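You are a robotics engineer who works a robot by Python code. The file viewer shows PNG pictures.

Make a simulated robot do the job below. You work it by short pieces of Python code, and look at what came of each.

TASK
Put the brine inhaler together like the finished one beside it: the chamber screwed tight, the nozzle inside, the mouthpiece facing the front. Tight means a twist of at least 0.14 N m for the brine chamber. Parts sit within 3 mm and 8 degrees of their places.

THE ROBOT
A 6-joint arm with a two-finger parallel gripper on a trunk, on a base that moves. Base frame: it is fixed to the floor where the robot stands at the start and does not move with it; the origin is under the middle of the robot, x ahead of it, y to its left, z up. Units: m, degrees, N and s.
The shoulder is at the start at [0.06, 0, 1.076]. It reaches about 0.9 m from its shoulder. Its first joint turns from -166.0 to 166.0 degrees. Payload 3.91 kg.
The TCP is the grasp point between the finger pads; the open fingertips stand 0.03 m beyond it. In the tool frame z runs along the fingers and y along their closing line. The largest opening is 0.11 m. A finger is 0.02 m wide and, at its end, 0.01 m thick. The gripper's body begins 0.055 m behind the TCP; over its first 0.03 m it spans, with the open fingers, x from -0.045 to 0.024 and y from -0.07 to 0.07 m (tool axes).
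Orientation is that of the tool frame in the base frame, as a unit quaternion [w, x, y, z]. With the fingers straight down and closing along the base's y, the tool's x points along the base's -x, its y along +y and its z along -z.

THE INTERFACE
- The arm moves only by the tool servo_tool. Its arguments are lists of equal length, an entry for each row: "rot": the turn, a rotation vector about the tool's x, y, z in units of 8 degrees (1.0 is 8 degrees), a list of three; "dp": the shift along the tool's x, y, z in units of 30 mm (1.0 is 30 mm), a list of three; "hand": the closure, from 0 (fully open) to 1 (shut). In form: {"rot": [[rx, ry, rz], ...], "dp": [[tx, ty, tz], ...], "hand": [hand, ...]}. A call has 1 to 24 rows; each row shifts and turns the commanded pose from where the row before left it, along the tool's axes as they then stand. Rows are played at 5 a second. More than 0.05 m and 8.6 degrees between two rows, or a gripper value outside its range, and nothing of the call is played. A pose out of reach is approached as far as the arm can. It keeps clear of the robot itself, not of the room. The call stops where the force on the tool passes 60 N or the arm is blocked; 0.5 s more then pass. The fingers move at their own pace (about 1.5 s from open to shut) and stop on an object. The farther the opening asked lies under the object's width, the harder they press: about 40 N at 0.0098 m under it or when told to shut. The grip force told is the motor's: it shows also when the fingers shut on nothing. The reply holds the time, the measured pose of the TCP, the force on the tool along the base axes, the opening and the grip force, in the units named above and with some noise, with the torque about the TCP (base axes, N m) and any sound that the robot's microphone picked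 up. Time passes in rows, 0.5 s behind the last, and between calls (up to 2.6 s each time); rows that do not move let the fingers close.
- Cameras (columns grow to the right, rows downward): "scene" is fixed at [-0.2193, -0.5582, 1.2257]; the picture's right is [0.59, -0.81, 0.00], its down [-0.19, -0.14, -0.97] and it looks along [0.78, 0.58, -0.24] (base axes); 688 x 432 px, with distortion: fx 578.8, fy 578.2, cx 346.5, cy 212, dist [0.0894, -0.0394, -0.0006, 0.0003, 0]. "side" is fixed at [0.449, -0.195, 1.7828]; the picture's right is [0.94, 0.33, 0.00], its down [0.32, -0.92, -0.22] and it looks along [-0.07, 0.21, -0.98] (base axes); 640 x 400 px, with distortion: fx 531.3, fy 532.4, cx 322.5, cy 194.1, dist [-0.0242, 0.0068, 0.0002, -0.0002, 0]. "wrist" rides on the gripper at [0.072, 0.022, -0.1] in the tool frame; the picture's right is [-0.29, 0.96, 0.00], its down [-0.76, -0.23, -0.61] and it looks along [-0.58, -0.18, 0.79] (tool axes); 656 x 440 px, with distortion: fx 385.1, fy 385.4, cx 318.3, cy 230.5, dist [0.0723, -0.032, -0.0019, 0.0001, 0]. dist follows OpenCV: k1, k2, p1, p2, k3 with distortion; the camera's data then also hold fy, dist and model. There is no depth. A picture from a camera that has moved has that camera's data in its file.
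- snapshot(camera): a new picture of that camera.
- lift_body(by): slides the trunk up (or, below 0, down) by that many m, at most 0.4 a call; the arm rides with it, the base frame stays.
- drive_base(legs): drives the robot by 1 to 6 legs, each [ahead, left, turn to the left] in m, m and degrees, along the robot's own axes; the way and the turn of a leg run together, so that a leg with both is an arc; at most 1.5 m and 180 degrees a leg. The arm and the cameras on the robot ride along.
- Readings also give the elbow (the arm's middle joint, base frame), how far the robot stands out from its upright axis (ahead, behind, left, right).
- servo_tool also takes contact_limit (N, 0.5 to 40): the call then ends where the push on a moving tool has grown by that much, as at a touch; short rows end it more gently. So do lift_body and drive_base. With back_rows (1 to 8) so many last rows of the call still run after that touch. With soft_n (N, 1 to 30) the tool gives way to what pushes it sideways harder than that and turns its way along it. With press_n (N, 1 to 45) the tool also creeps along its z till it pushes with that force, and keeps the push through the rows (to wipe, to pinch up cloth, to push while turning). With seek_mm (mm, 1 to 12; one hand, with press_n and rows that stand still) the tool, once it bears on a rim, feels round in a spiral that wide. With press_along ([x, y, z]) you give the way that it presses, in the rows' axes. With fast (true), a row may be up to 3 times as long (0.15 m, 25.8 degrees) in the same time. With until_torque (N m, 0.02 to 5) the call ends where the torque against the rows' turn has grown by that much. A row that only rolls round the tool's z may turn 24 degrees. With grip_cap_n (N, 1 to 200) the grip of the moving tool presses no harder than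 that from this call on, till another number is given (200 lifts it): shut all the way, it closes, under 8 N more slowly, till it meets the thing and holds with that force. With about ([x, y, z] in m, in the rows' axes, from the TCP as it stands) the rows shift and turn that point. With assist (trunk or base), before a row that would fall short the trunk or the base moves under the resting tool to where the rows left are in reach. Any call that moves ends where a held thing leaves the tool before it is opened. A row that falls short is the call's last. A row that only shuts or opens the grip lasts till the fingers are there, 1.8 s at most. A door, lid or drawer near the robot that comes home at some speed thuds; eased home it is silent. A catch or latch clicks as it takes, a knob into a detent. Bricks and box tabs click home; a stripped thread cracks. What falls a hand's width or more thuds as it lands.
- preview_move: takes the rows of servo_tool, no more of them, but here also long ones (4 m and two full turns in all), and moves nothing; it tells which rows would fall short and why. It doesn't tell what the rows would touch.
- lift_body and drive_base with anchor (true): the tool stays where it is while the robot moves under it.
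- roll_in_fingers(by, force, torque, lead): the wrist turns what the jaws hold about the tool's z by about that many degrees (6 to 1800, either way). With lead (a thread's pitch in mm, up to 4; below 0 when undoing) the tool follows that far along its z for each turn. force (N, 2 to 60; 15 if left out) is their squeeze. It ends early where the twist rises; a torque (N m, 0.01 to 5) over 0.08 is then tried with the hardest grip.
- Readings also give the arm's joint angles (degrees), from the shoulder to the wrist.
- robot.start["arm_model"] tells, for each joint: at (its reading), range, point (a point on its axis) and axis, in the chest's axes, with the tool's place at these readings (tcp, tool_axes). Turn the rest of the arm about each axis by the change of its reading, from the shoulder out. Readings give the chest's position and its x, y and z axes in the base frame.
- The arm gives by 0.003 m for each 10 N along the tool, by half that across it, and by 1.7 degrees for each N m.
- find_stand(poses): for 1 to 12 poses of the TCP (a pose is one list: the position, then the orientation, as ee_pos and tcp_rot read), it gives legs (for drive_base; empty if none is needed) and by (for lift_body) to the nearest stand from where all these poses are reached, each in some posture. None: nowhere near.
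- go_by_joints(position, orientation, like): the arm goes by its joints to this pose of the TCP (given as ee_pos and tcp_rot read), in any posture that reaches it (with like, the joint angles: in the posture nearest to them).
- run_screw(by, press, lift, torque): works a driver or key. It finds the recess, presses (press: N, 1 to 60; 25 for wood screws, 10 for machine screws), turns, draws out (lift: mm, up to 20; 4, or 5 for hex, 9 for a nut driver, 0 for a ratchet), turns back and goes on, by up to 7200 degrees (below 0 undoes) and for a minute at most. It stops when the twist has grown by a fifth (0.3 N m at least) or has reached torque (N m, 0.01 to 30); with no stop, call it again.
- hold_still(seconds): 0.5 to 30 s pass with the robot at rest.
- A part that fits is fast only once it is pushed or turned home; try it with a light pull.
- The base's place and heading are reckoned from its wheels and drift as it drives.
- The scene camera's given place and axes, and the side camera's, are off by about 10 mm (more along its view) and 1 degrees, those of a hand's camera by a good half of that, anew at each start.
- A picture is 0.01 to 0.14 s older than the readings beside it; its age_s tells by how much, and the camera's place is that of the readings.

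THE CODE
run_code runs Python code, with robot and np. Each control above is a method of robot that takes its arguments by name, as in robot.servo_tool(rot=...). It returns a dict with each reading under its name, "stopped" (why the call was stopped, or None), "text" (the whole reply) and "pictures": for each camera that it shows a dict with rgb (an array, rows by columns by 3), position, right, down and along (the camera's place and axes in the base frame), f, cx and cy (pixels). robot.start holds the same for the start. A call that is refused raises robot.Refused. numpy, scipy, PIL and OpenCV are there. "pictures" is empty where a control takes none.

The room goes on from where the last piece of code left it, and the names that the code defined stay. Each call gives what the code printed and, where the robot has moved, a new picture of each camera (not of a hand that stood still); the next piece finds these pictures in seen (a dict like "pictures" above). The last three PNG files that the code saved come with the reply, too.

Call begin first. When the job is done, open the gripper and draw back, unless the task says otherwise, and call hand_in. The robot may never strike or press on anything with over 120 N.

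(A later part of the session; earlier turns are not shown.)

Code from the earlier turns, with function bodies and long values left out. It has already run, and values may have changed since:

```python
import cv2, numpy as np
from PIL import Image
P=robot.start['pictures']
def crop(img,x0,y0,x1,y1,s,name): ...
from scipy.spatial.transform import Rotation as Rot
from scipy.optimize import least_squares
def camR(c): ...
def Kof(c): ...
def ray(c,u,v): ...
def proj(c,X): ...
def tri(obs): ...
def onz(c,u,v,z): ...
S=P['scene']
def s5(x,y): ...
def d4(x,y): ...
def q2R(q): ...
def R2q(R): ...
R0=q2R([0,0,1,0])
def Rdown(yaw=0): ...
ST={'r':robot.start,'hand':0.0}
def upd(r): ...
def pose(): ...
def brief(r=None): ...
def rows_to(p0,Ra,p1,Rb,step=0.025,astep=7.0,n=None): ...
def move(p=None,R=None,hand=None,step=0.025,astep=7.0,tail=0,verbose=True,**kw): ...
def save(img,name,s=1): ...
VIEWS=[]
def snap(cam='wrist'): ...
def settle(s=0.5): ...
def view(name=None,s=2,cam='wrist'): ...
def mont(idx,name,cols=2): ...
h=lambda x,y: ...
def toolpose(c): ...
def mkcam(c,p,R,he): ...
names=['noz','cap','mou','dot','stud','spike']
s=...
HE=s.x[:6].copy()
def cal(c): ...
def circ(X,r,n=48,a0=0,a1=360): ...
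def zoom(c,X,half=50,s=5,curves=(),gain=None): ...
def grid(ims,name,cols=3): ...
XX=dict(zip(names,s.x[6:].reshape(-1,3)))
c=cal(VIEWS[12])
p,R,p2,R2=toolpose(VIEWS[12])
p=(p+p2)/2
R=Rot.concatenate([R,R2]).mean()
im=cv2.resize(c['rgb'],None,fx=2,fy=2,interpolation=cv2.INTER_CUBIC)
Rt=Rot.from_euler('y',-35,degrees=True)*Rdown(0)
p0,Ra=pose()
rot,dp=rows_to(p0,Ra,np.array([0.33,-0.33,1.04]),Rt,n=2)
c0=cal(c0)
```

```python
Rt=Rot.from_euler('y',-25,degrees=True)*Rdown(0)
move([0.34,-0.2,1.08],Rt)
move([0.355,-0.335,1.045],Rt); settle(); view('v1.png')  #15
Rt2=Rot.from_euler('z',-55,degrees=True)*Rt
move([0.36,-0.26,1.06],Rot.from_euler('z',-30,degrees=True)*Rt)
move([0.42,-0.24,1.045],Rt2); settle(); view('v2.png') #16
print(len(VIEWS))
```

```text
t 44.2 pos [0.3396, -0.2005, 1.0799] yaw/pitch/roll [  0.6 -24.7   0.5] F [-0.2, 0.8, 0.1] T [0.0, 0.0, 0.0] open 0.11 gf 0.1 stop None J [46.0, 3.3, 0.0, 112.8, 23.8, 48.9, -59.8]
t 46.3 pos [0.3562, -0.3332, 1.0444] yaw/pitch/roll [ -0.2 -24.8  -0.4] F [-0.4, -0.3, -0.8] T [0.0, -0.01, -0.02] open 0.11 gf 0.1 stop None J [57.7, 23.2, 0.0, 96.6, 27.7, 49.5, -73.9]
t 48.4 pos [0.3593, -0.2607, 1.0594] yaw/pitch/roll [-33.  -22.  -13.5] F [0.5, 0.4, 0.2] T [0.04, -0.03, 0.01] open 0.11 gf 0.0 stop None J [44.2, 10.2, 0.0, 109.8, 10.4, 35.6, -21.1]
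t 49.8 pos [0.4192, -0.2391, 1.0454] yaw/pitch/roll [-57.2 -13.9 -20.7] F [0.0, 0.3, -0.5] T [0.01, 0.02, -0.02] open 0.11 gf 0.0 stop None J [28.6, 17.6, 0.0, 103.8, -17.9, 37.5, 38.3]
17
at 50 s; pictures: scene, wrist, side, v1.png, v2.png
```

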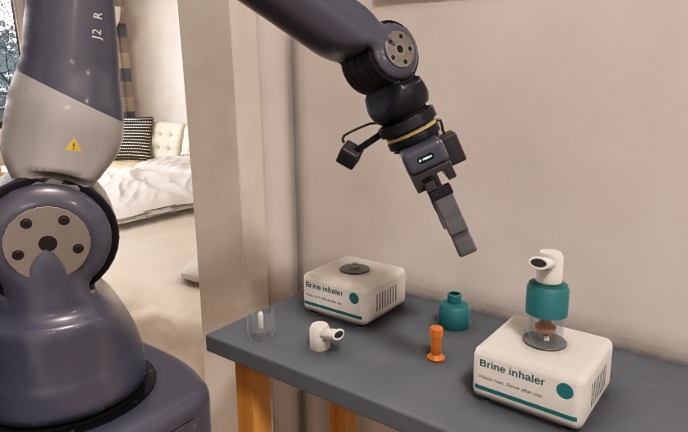

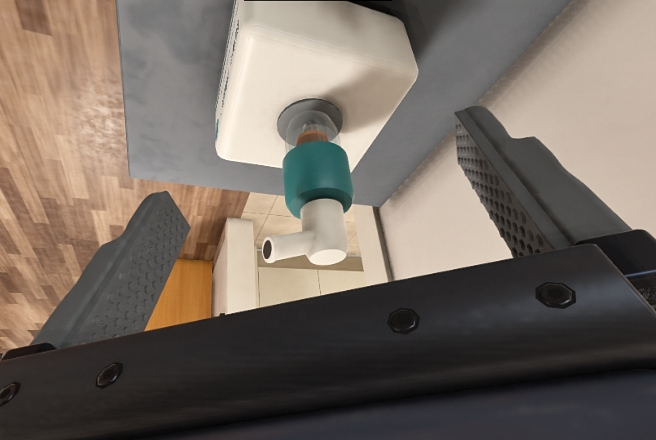

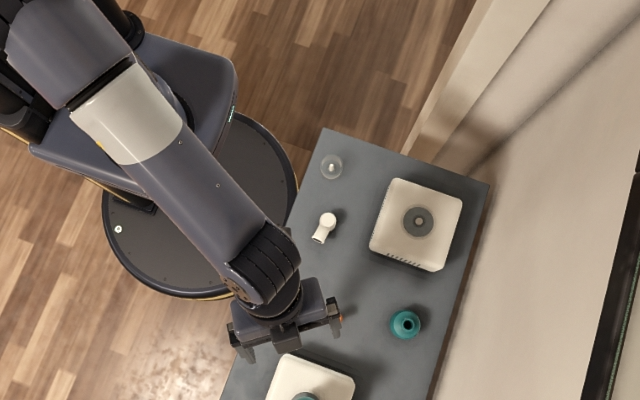

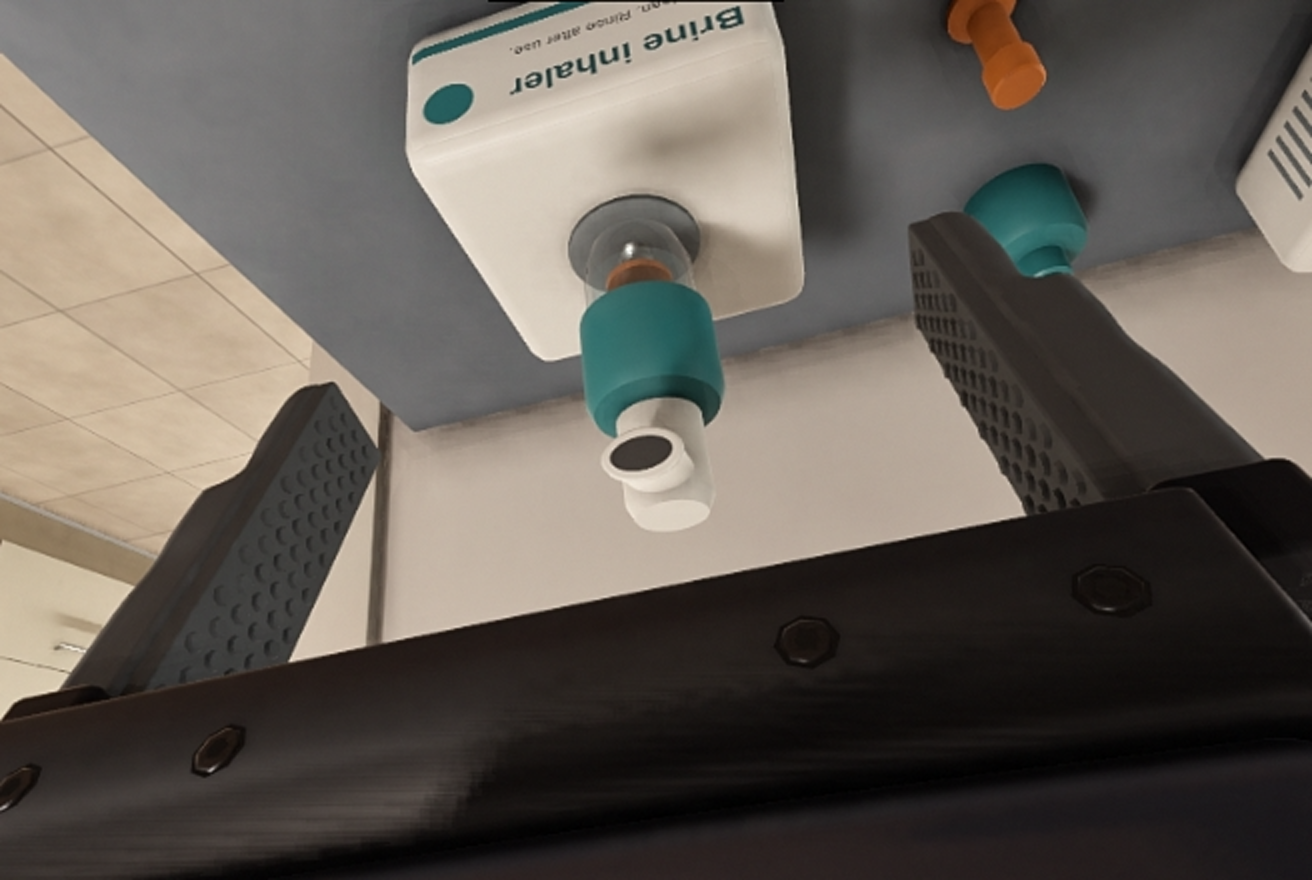

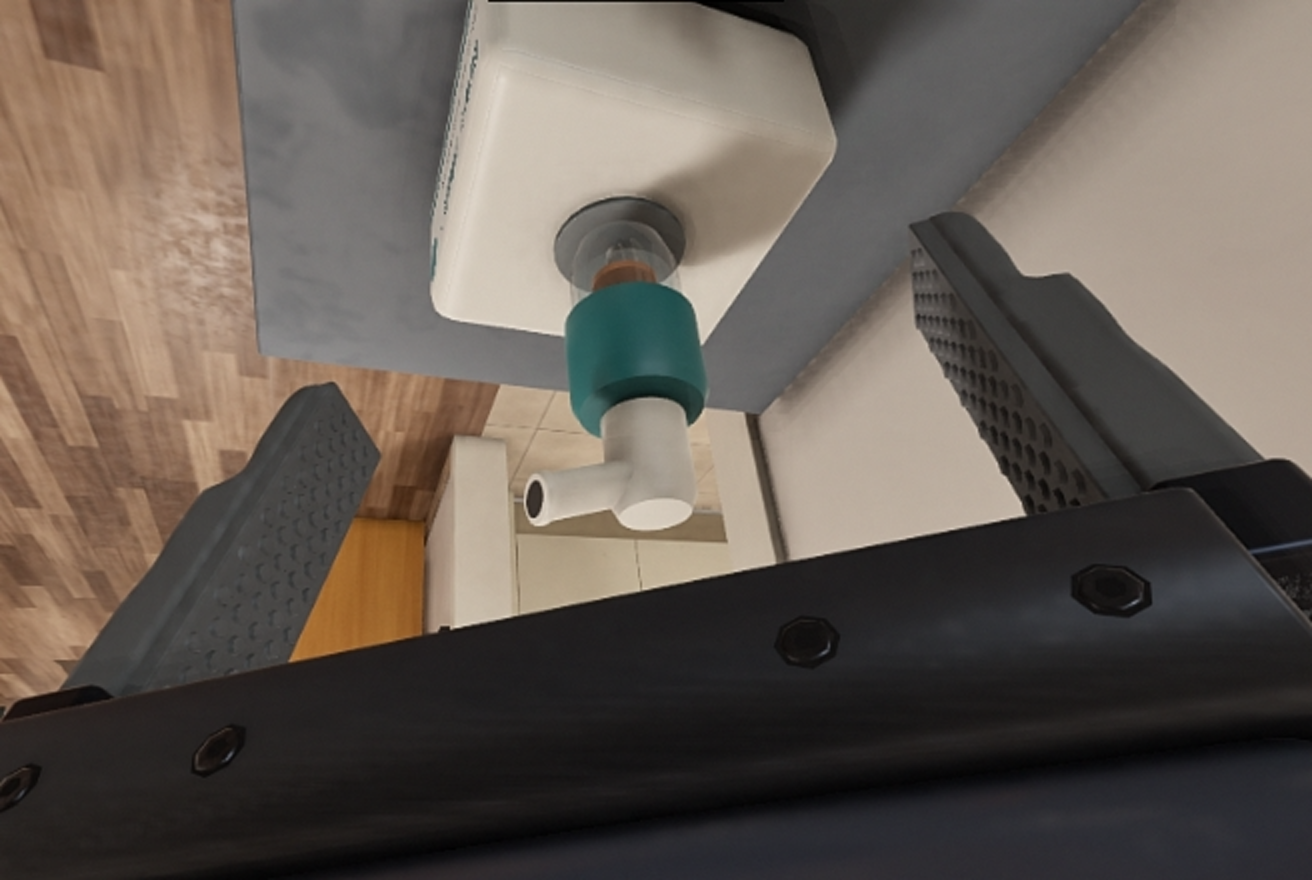

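```python
move([0.42,-0.16,1.08],Rdown(0))
from scipy import ndimage as ndi
def rays(c,uv):
    p=cv2.undistortPoints(np.array(uv,float).reshape(-1,1,2),Kof(c),np.array(c['dist'],float))[:,0]
    d=np.c_[p,np.ones(len(p))]@camR(c).T; return np.array(c['position']),d/np.linalg.norm(d,axis=1)[:,None]
def score(img,kind):
    f=img.astype(float); s=f.sum(2)+10
    if kind=='o': return (f[...,0]-f[...,2])/s*3   # orange
    if kind=='t': return (f[...,1]-f[...,0])/s*3
def contour(c,kind,X,thr,up=4):
    sc=cv2.resize(score(c['rgb'],kind).astype(np.float32),None,fx=up,fy=up,interpolation=cv2.INTER_LINEAR)
    m=ndi.binary_fill_holes(sc>thr); lab,n=ndi.label(m); u,v=(proj(c,X)[0]+.5)*up-.5
    l=lab[int(v),int(u)]
    cs,_=cv2.findContours((lab==l).astype(np.uint8),cv2.RETR_EXTERNAL,cv2.CHAIN_APPROX_NONE)
    return (max(cs,key=len)[::6,0]+.5)/up-.5
def sil(o,d,xy,prof,n=12):
    prof=np.array(prof); t=np.linspace(0,1,n)[:,None]
    zr=np.vstack([prof[i]*(1-t)+prof[i+1]*t for i in range(len(prof)-1)])
    tt=(zr[None,:,0]-o[2])/d[:,2:3]
    return (np.hypot(o[0]+d[:,0:1]*tt-xy[0],o[1]+d[:,1:2]*tt-xy[1])-zr[None,:,1]).min(1)
ims=[]
NZ=[];CP=[]
for i in [1,4,5,6,7]:
    c=cal(VIEWS[i]); uv=contour(c,'o',XX['noz']-[0,0,0.02],0.55); NZ.append((c,uv))
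for i in [1,4,5,7,8]:
    c=cal(VIEWS[i]); uv=contour(c,'t',XX['cap']-[0,0,0.03],0.3); CP.append((c,uv))
def pn(x): return [(x[2],x[3]),(x[2]+0.002,x[3]),(x[2]+x[4],x[5]),(x[6],x[5]),(x[6]+0.001,x[7]),(x[8],x[7])]
def pc(x): return [(x[2],x[3]),(x[4],x[3]),(x[5],x[6]),(x[7],x[6])]
sn=least_squares(lambda x:np.concatenate([sil(*rays(c,uv),x[:2],pn(x)) for c,uv in NZ])*1000,[.4747,-.197,.815,.012,.007,.006,.848,.008,.865],x_scale=.001,loss='soft_l1',f_scale=0.4)
sc_=least_squares(lambda x:np.concatenate([sil(*rays(c,uv),x[:2],pc(x)) for c,uv in CP])*1000,[.594,-.169,.815,.023,.85,.856,.01,.868],x_scale=.001,loss='soft_l1',f_scale=0.4)
print(sn.x,np.std(sn.fun)); print(sc_.x,np.std(sc_.fun))
grid([zoom(c,[*sn.x[:2],.84],45,5,[circ([*sn.x[:2],z],r,30) for z,r in pn(sn.x)]) for c,uv in NZ],'a.png')
grid([zoom(c,[*sc_.x[:2],.84],55,4,[circ([*sc_.x[:2],z],r,40) for z,r in pc(sc_.x)]) for c,uv in CP],'b.png')
```

```text
t 53.0 pos [0.4207, -0.1614, 1.0814] yaw/pitch/roll [-0.1  0.5  0.2] F [0.4, -0.3, -0.4] T [0.02, -0.01, -0.01] open 0.11 gf 0.1 stop None J [24.0, 19.1, 0.0, 90.9, 0.1, 70.3, -23.9]
[ 0.4755 -0.1977  0.8165  0.0129  0.0048  0.0071  0.8498  0.009   0.8633] 0.3267299432956448
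[ 0.5935 -0.1685  0.8152  0.0243  0.8474  0.8668  0.0113  0.8673] 0.5180916762280577
at 53 s; pictures: scene, wrist, side, a.png, b.png
```

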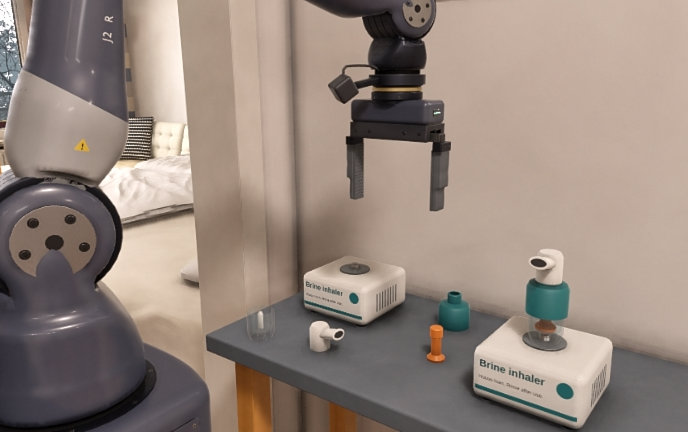

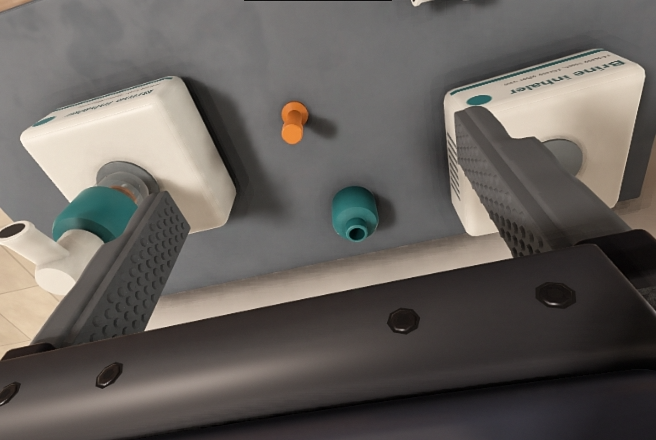

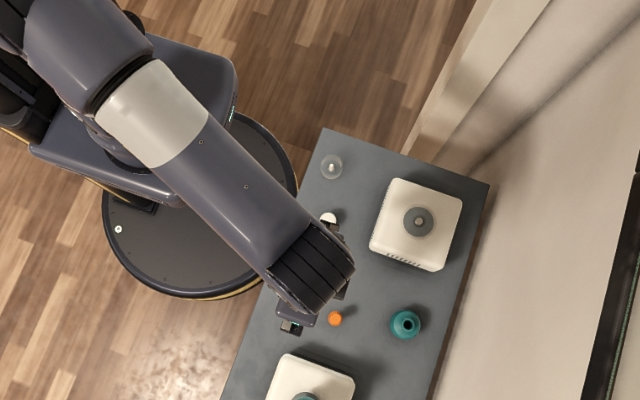

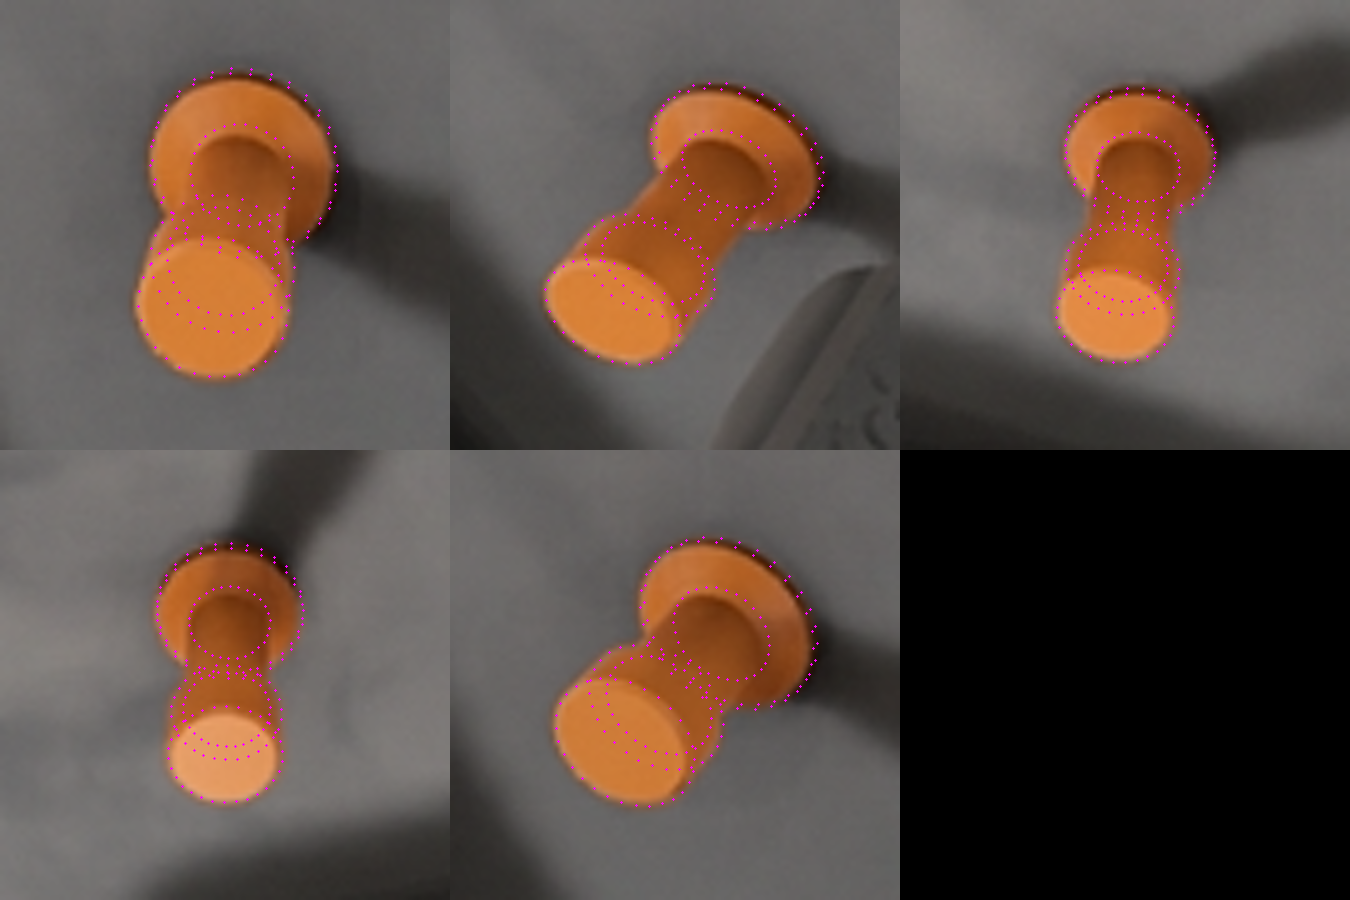

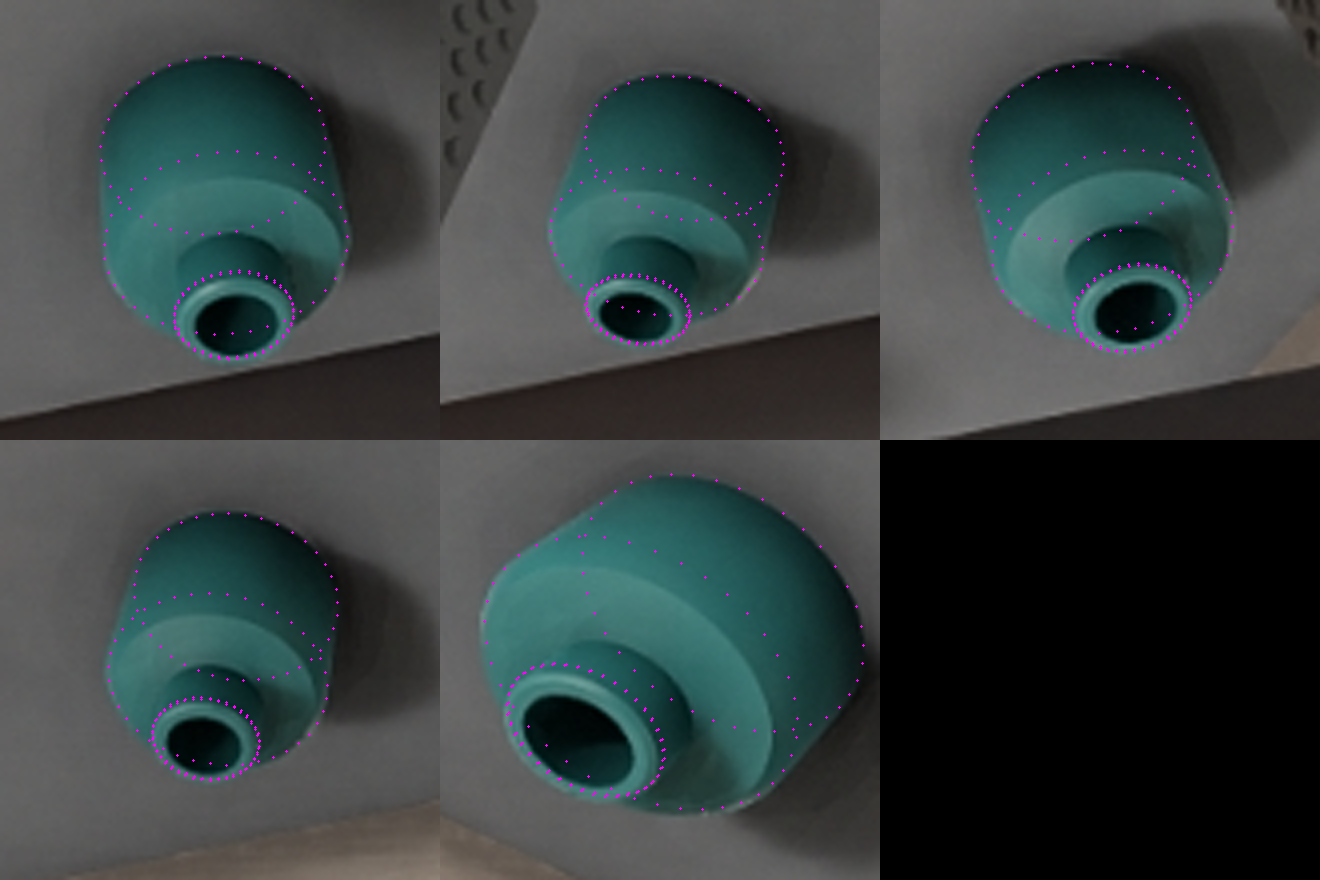

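```python
ext={3:(107,530,108,551),12:(100,504,198,538),13:(82,530,130,562),14:(97,526,193,545)}
def rr(x):
    o=[]
    for i,e in ext.items():
        c=cal(VIEWS[i]); u,v=proj(c,XX['spike']-[0,0,0.012])[0]; x0=int(u)-60;y0=int(v)-60
        q=(proj(c,circ(x[:3],x[3],200))-[x0,y0]+.5)*5-.5
        o+=[(q[:,0].min()-e[0])/5,(q[:,0].max()-e[1])/5,(q[:,1].min()-e[2])/5,(q[:,1].max()-e[3])/5]
    return np.array(o)
s1=least_squares(rr,[.3825,.0547,.86,.02],x_scale=.001); print(s1.x,s1.fun)
CH=s1.x
grid([zoom(cal(VIEWS[i]),XX['spike']-[0,0,0.012],60,5,[circ(CH[:3],CH[3]),circ([*CH[:2],0.815],0.015),circ([*CH[:2],0.815],0.006,16),circ([*CH[:2],0.830],0.004,12),circ([*CH[:2],0.856],0.003,12)],gain=2) for i in [3,12,13,14]],'b.png',2)
c15=cal(VIEWS[15]);c16=cal(VIEWS[16])
print('top',tri([(c15,*h(672,515)),(c16,*h(655,514))]))
print('disc',tri([(c15,*h(634,244)),(c16,*h(620,245))]))
print('opening',tri([(c15,*h(641,453)),(c16,*h(535,498))]))
```

```text
[0.3826 0.0551 0.8595 0.021 ] [-0.4366 -0.0578  0.6426  0.576   0.9787  0.1704 -0.0442 -0.3725  0.1811
  0.4953  0.4842 -0.2401  0.0487 -0.0169 -0.9864  0.558 ]
top (array([ 0.4743, -0.3453,  1.0031]), [np.float64(0.0005467334521321326), np.float64(0.0005467334521319659)])
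disc (array([ 0.4747, -0.3453,  0.8863]), [np.float64(0.0005453854309373737), np.float64(0.0005453854309372929)])
opening (array([ 0.4346, -0.3445,  1.0003]), [np.float64(0.0006825647339594669), np.float64(0.0006825647339595408)])
at 53 s; pictures: b.png
```

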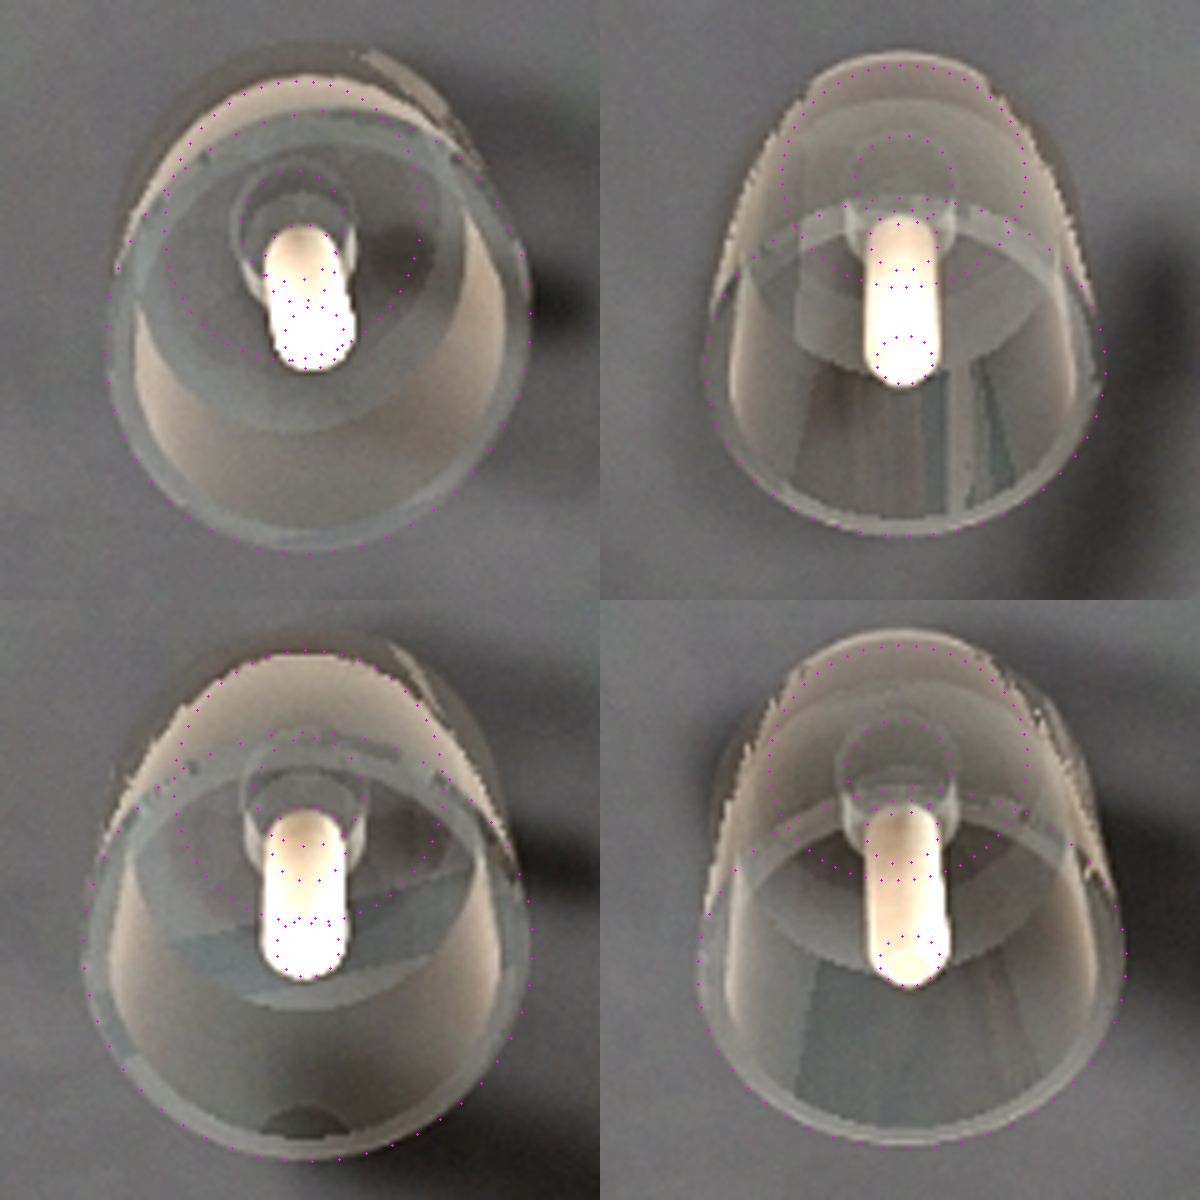

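```python
F=np.array([0.4745,-0.3453])
def ov(zc,zn,zm):
    return [circ([*F,0.8865],0.0255),circ([*F,zc],0.024),circ([*F,zc+0.036],0.0225),circ([*F,zn+0.002],0.0128,24),circ([*F,zm],0.0145,24),circ([*F,zm+0.038],0.012,24)]
grid([zoom(c,[*F,0.95],95,4,ov(0.924,0.902,0.965)) for c in (c15,c16)],'a.png',2)
grid([zoom(c,[*F,0.91],45,8,gain=1.5) for c in (c15,c16)],'b.png',2)
M=XX['mou']
grid([zoom(cal(VIEWS[i]),M-[0,0.012,0.01],65,4,[circ([*M[:2],0.815],0.0145,24),circ(M,0.012,24)]) for i in (0,3,4,9,13,14)],'c.png',3)
```

```text
at 53 s; pictures: a.png, b.png, c.png
```

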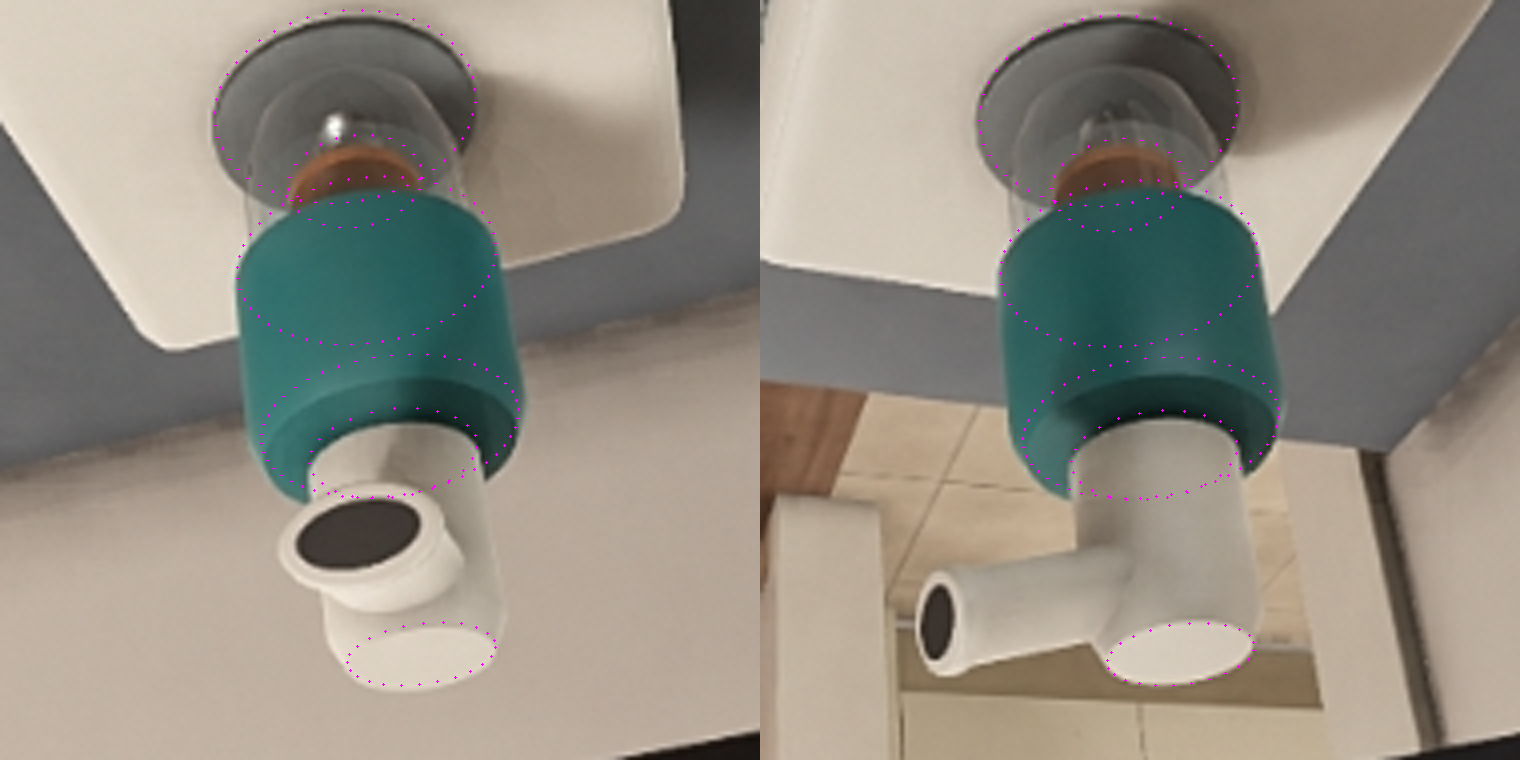

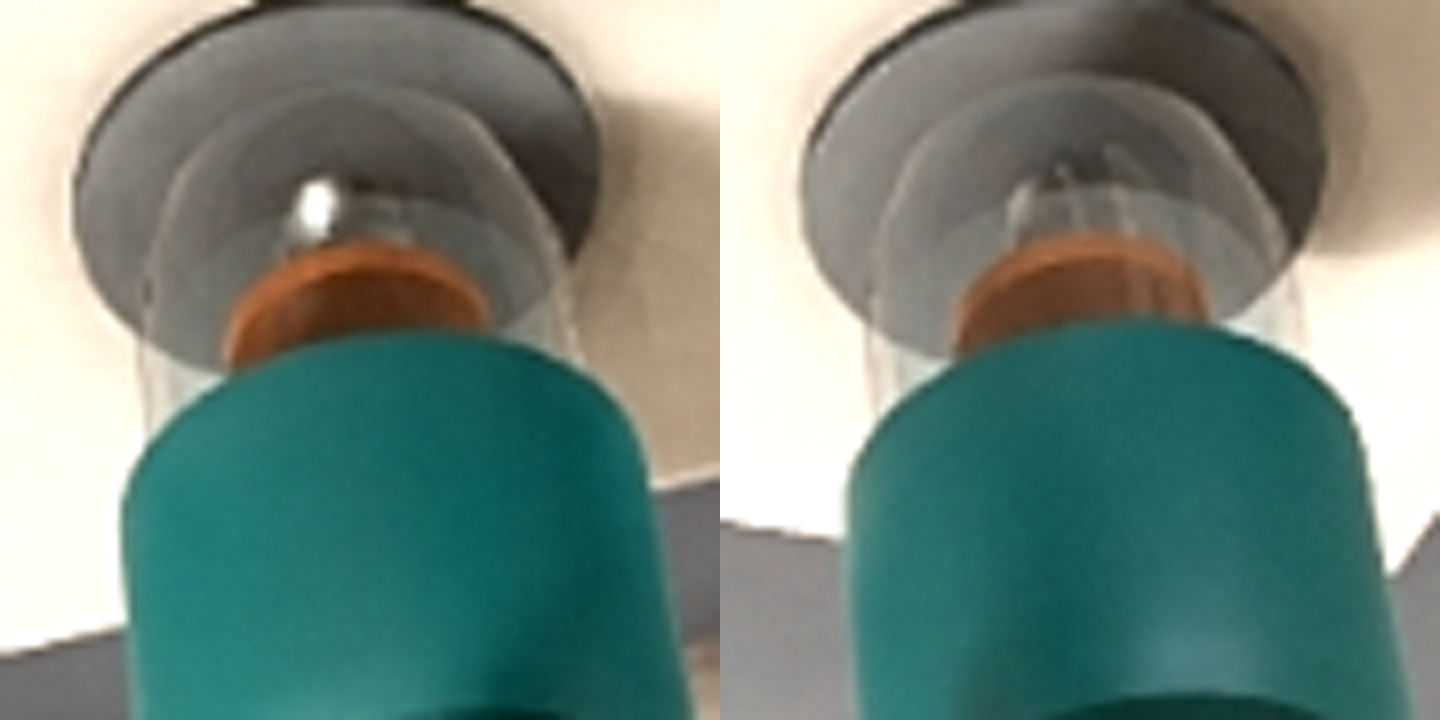

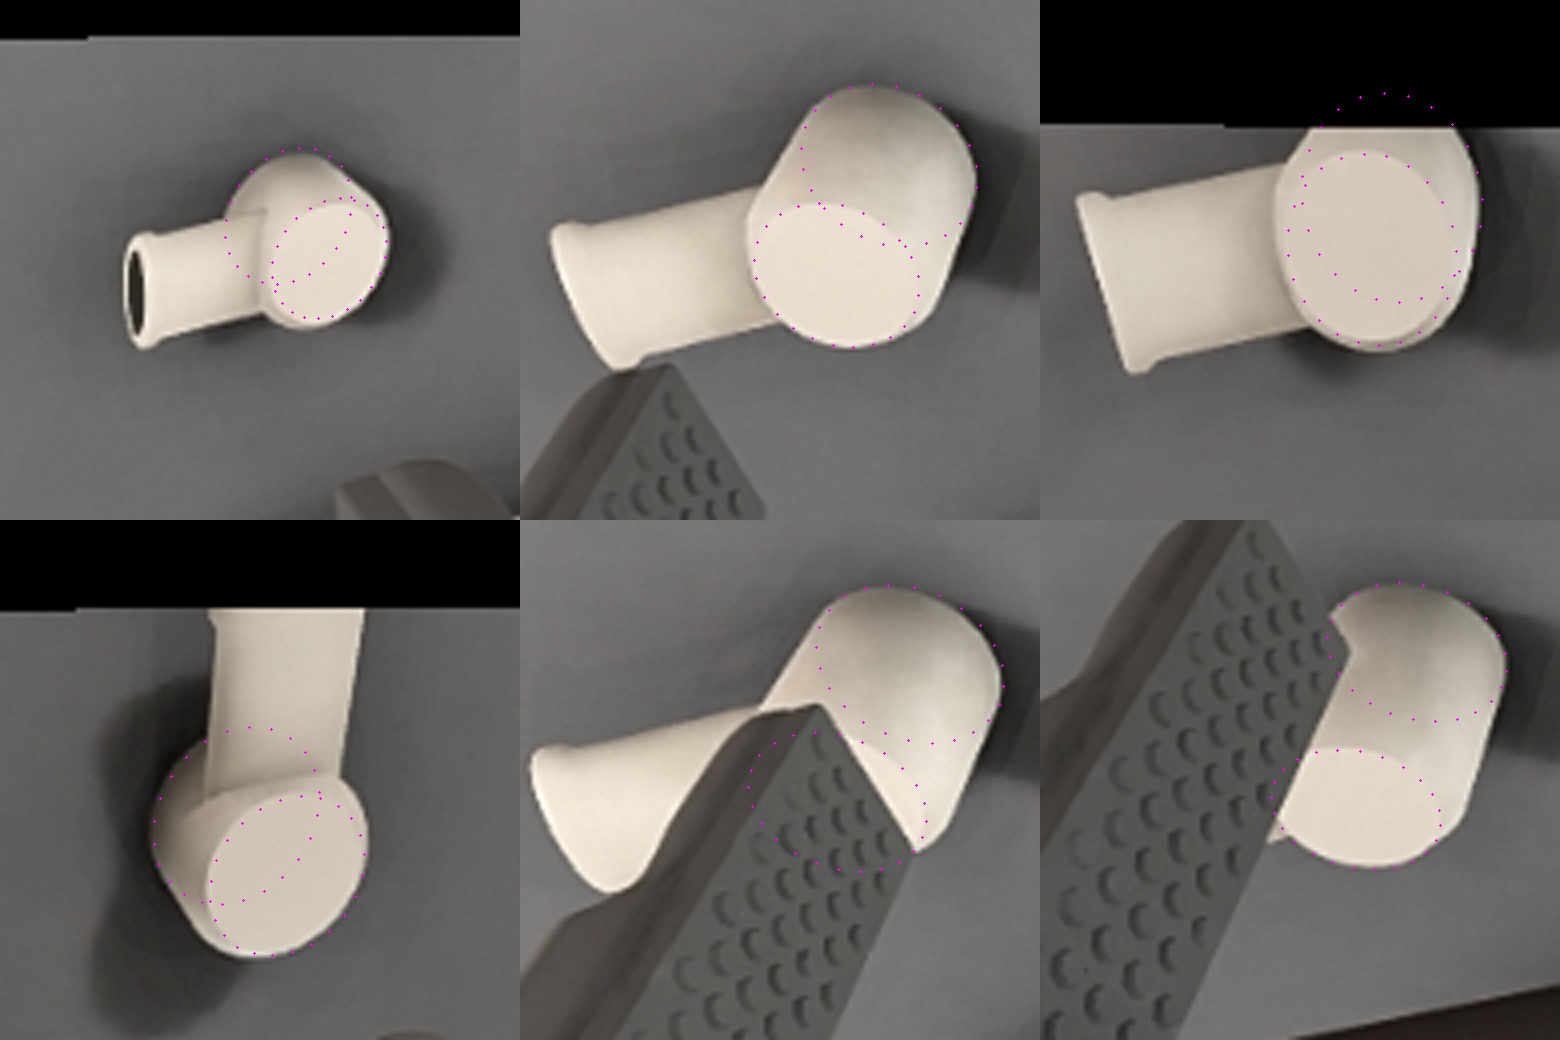

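```python
print('table corner',onz(cal(VIEWS[9]),*h(412,563),0.815), onz(cal(VIEWS[6]),*h(1135,5),0.815), onz(cal(VIEWS[6]),*h(1102,295),0.815))
def hd(op): return float(np.clip(1-op/0.11,0,1))
def est():
    c=view(); p,R,p2,R2=toolpose(c); return (p+p2)/2,Rot.concatenate([R,R2]).mean(),cal(c)
def goto(p,R,tol=0.0004,n=3,**kw):
    p=np.array(p,float); move(p,R,verbose=False,**kw)
    for i in range(n):
        settle(); pe,Re,c=est()
        if np.linalg.norm(pe-p)<tol and (Re.inv()*R).magnitude()<np.radians(0.2): break
        if i==n-1: break
        rot,dp=rows_to(pe,Re,p,R); upd(robot.servo_tool(rot=rot,dp=dp,hand=[ST['hand']]*len(rot)))
    print('est',pe,np.round((Re*R0.inv()).as_euler('zyx',degrees=True),2),'F',ST['r']['wrist_force'],'open',ST['r']['opening'])
    return pe,Re,c
move([0.40,0.02,0.99],Rdown(90),hand=hd(0.07))
pe,Re,c=goto([CH[0],CH[1],0.90],Rdown(90))
grid([zoom(c,CH[:3]-[0,0,0.015],90,5,[circ(CH[:3],CH[3]),circ([*CH[:2],0.815],0.0165)],gain=1.5)],'a.png',1)
```

```text
table corner [0.6722 0.1265 0.815 ] [ 0.6703 -0.1277  0.815 ] [ 0.6677 -0.2348  0.815 ]
t 56.1 pos [0.4011, 0.0201, 0.989] yaw/pitch/roll [90.  -0.2 -0.2] F [-0.2, 0.4, -0.6] T [-0.01, -0.02, -0.05] open 0.0702 gf 0.0 stop None J [-3.5, 20.2, 0.0, 108.7, -0.2, 50.9, -86.4]
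est [0.3828 0.0549 0.8999] [89.99  0.06  0.23] F [0.2, -0.7, 0.5] open 0.0702
at 60 s; pictures: scene, wrist, side, a.png
```

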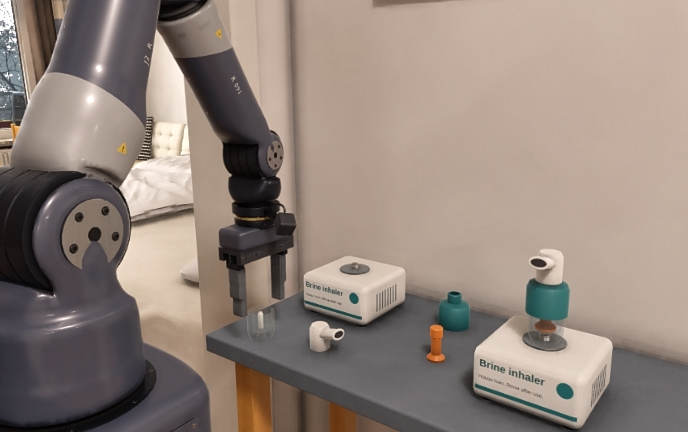

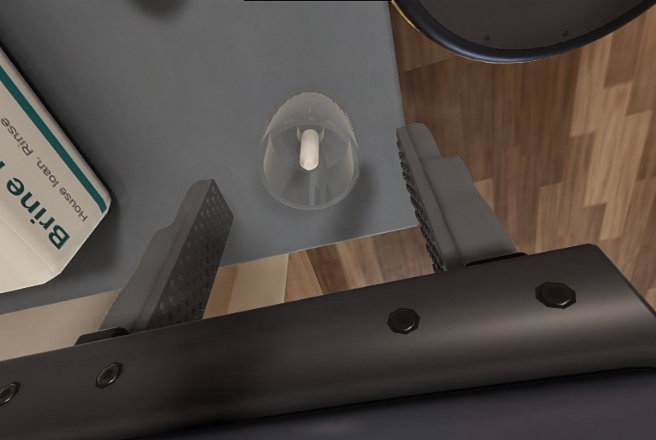

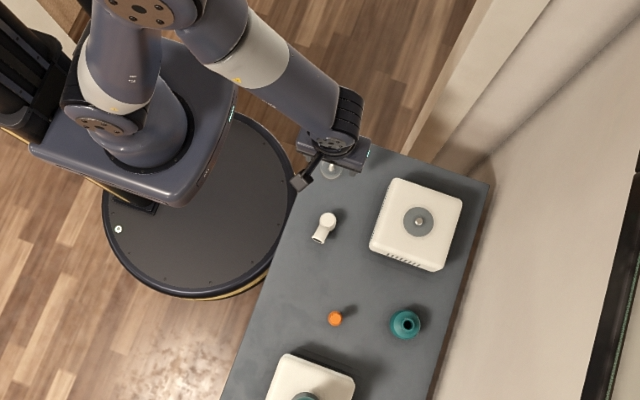

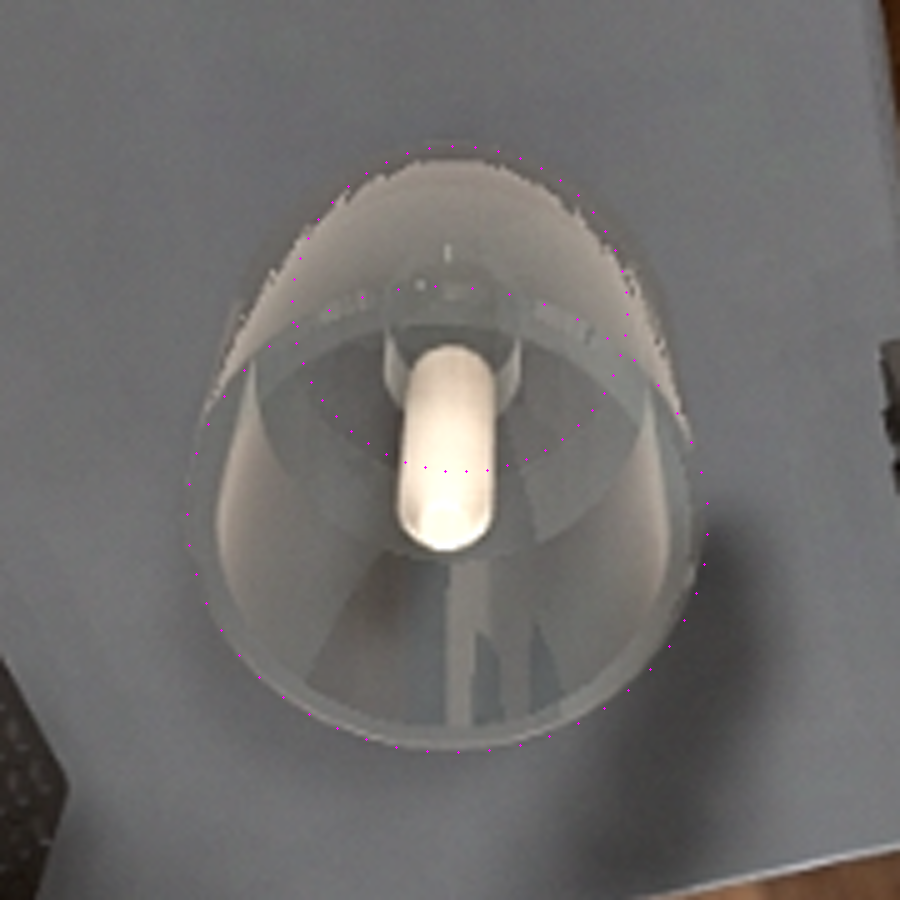

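```python
def grip(hand,cap=None,n=3):
    ST['hand']=hand; kw={} if cap is None else {'grip_cap_n':cap}
    r=upd(robot.servo_tool(rot=[[0,0,0]]*n,dp=[[0,0,0]]*n,hand=[hand]*n,**kw)); brief(); extra(r); return r
def extra(r):
    for l in r['text'].split('\n'):
        if not any(l.startswith(k) for k in ('time_s','ee_pos','tcp_rot','wrist_force:','wrist_torque:','opening','gripper_force','joint angles','elbow','trunk travel','robot x','stands out','chest','joints allow')): print('  >',l)
move([CH[0]+0.0003,CH[1],0.857],Rdown(90),step=0.01,contact_limit=5)
pe,Re,c=goto([CH[0]+0.0003,CH[1],0.857],Rdown(90))
a=zoom(c,CH[:3]-[0,0,0.015],110,4,[circ(CH[:3],CH[3]),circ([*CH[:2],0.815],0.0165)],gain=1.5)
grip(1.0,20,8)
settle(); pe,Re,c=est(); print(pe)
b=zoom(c,CH[:3]-[0,0,0.015],110,4,[circ([*pe[:2],CH[2]],CH[3]),circ([*pe[:2],0.815],0.0165)],gain=1.5)
grid([a,b],'a.png',2); PG=pe.copy()
```

```text
t 62.2 pos [0.3827, 0.055, 0.8558] yaw/pitch/roll [90.  -0.1 -0.4] F [-0.8, 0.0, -0.2] T [0.01, -0.02, 0.01] open 0.0702 gf 0.1 stop None J [-9.9, 39.3, 0.0, 114.9, -0.5, 25.7, -79.5]
est [0.3836 0.0552 0.8584] [90.46 -0.44  0.01] F [0.5, -1.0, -0.4] open 0.0702
t 68.5 pos [0.3832, 0.0565, 0.8586] yaw/pitch/roll [90.5 -0.5  0. ] F [0.3, -0.6, 2.3] T [0.03, 0.0, 0.0] open 0.0414 gf 19.2 stop None J [-9.8, 38.6, 0.0, 115.4, -0.1, 25.4, -80.5]
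  > mean force: [0.17, 0.14, 0.97]
[0.3838 0.0562 0.8585]
at 69 s; pictures: scene, wrist, side, a.png
```

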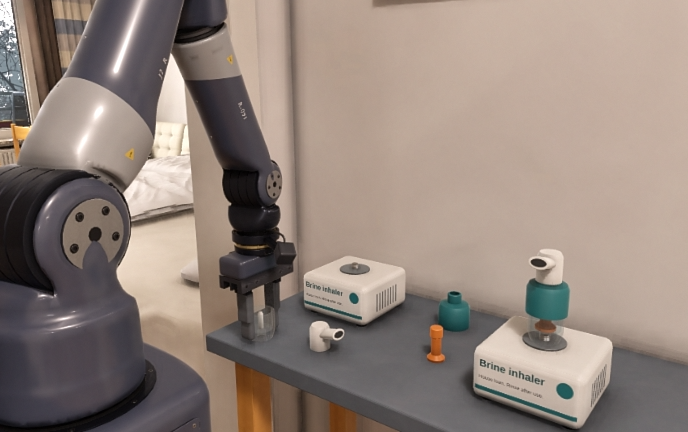

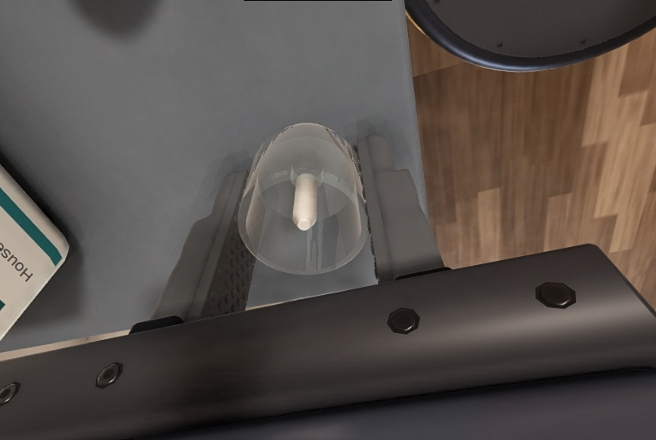

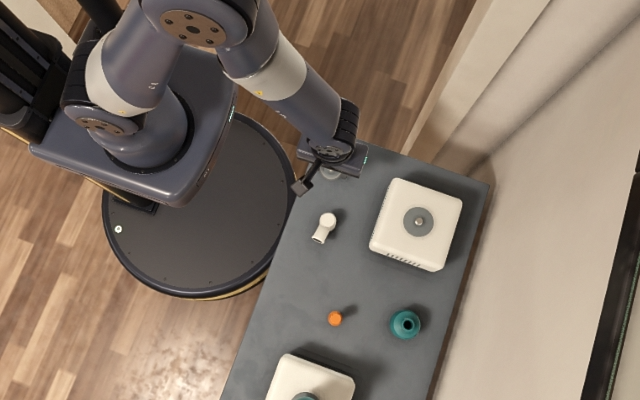

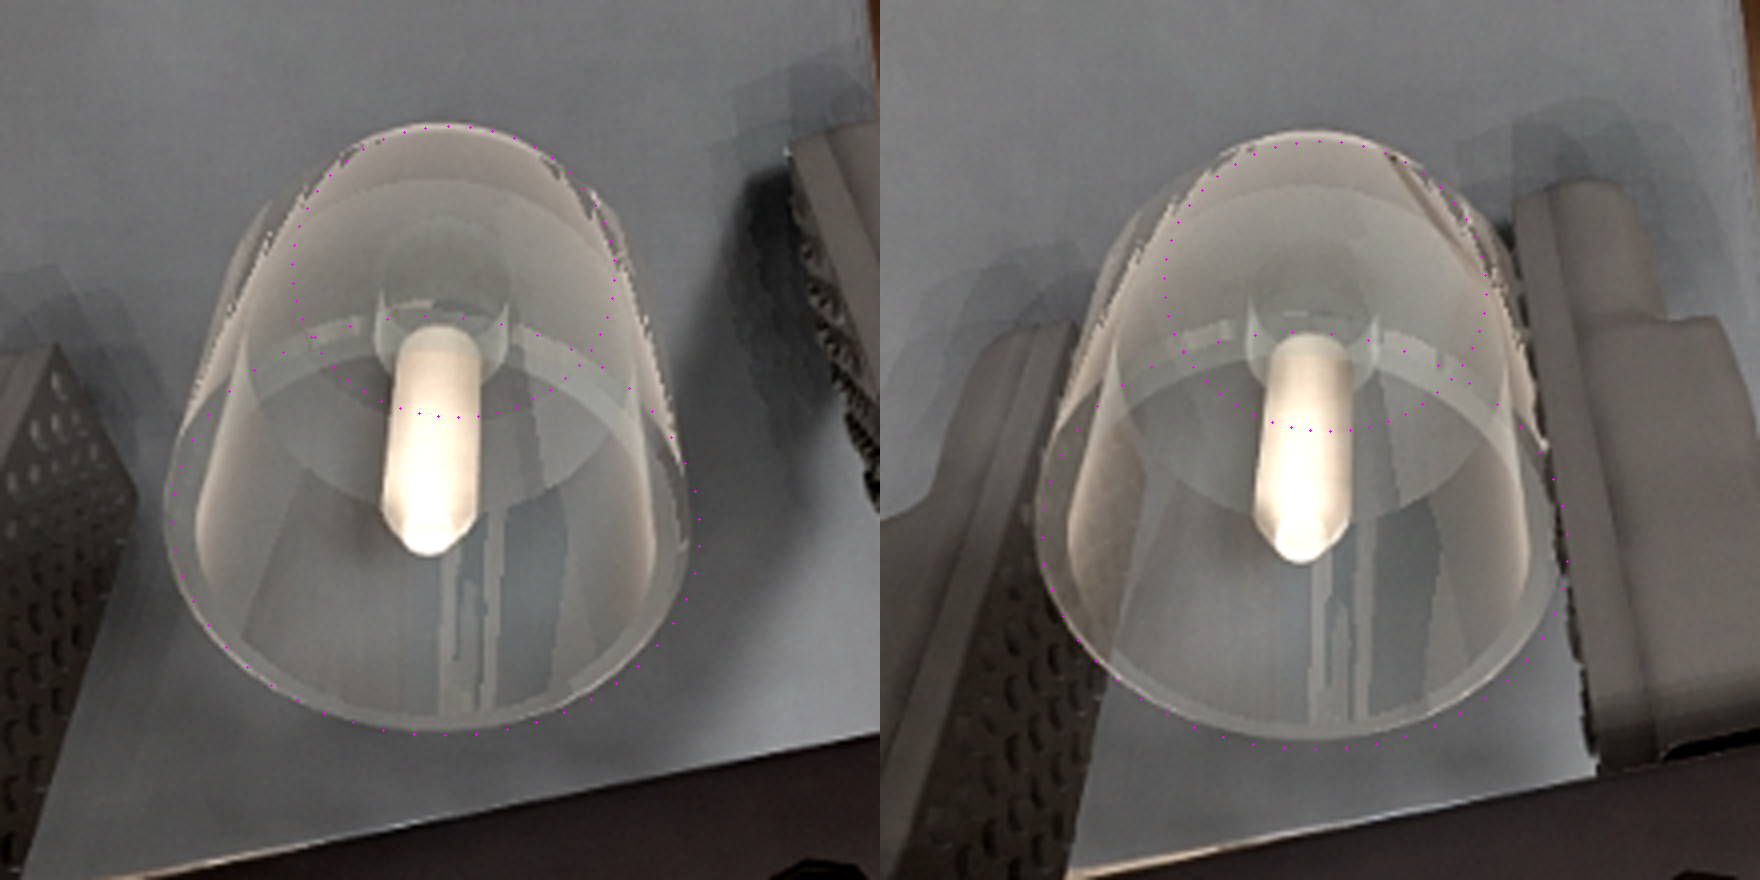

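```python
SX=np.array([0.5579,0.0011])
move([PG[0],PG[1],0.975],Rdown(90),step=0.015)
move([SX[0],SX[1],0.975],Rdown(90),step=0.02)
pe,Re,c=goto([SX[0],SX[1],0.8955+0.0435+0.004],Rdown(90),step=0.01)
def toolcirc(pe,Re,off,r,n=48): return pe+Re.apply(circ(off,r,n))
grid([zoom(c,[*SX,0.91],110,5,[circ([*SX,0.888],0.0255),circ([*SX,0.8955],0.005,16),toolcirc(pe,Re,[0,0,0.0435],0.0165),toolcirc(pe,Re,[0,0,-0.001],0.021)],gain=1.3)],'a.png',1)
```

```text
t 71.0 pos [0.3832, 0.0544, 0.9743] yaw/pitch/roll [89.9  0.1  0.1] F [-0.1, -0.4, -1.2] T [0.02, 0.01, -0.01] open 0.0414 gf 18.9 stop None J [-9.4, 20.4, 0.0, 111.7, 0.2, 48.0, -80.6]
t 72.1 pos [0.418, 0.0436, 0.974] yaw/pitch/roll [89.9  0.  -0. ] F [-0.2, -0.3, -0.4] T [0.0, 0.01, 0.03] open 0.0217 gf 0.0 stop stopped in row 4: the held thing left the tool; the commanded pose is now the measured one J [-6.9, 24.4, 0.0, 105.8, 0.0, 49.8, -83.0]
est [0.5582 0.0014 0.9427] [90.02 -0.16  0.08] F [0.2, -0.2, 0.0] open 0.0
at 78 s; pictures: scene, wrist, side, a.png
```

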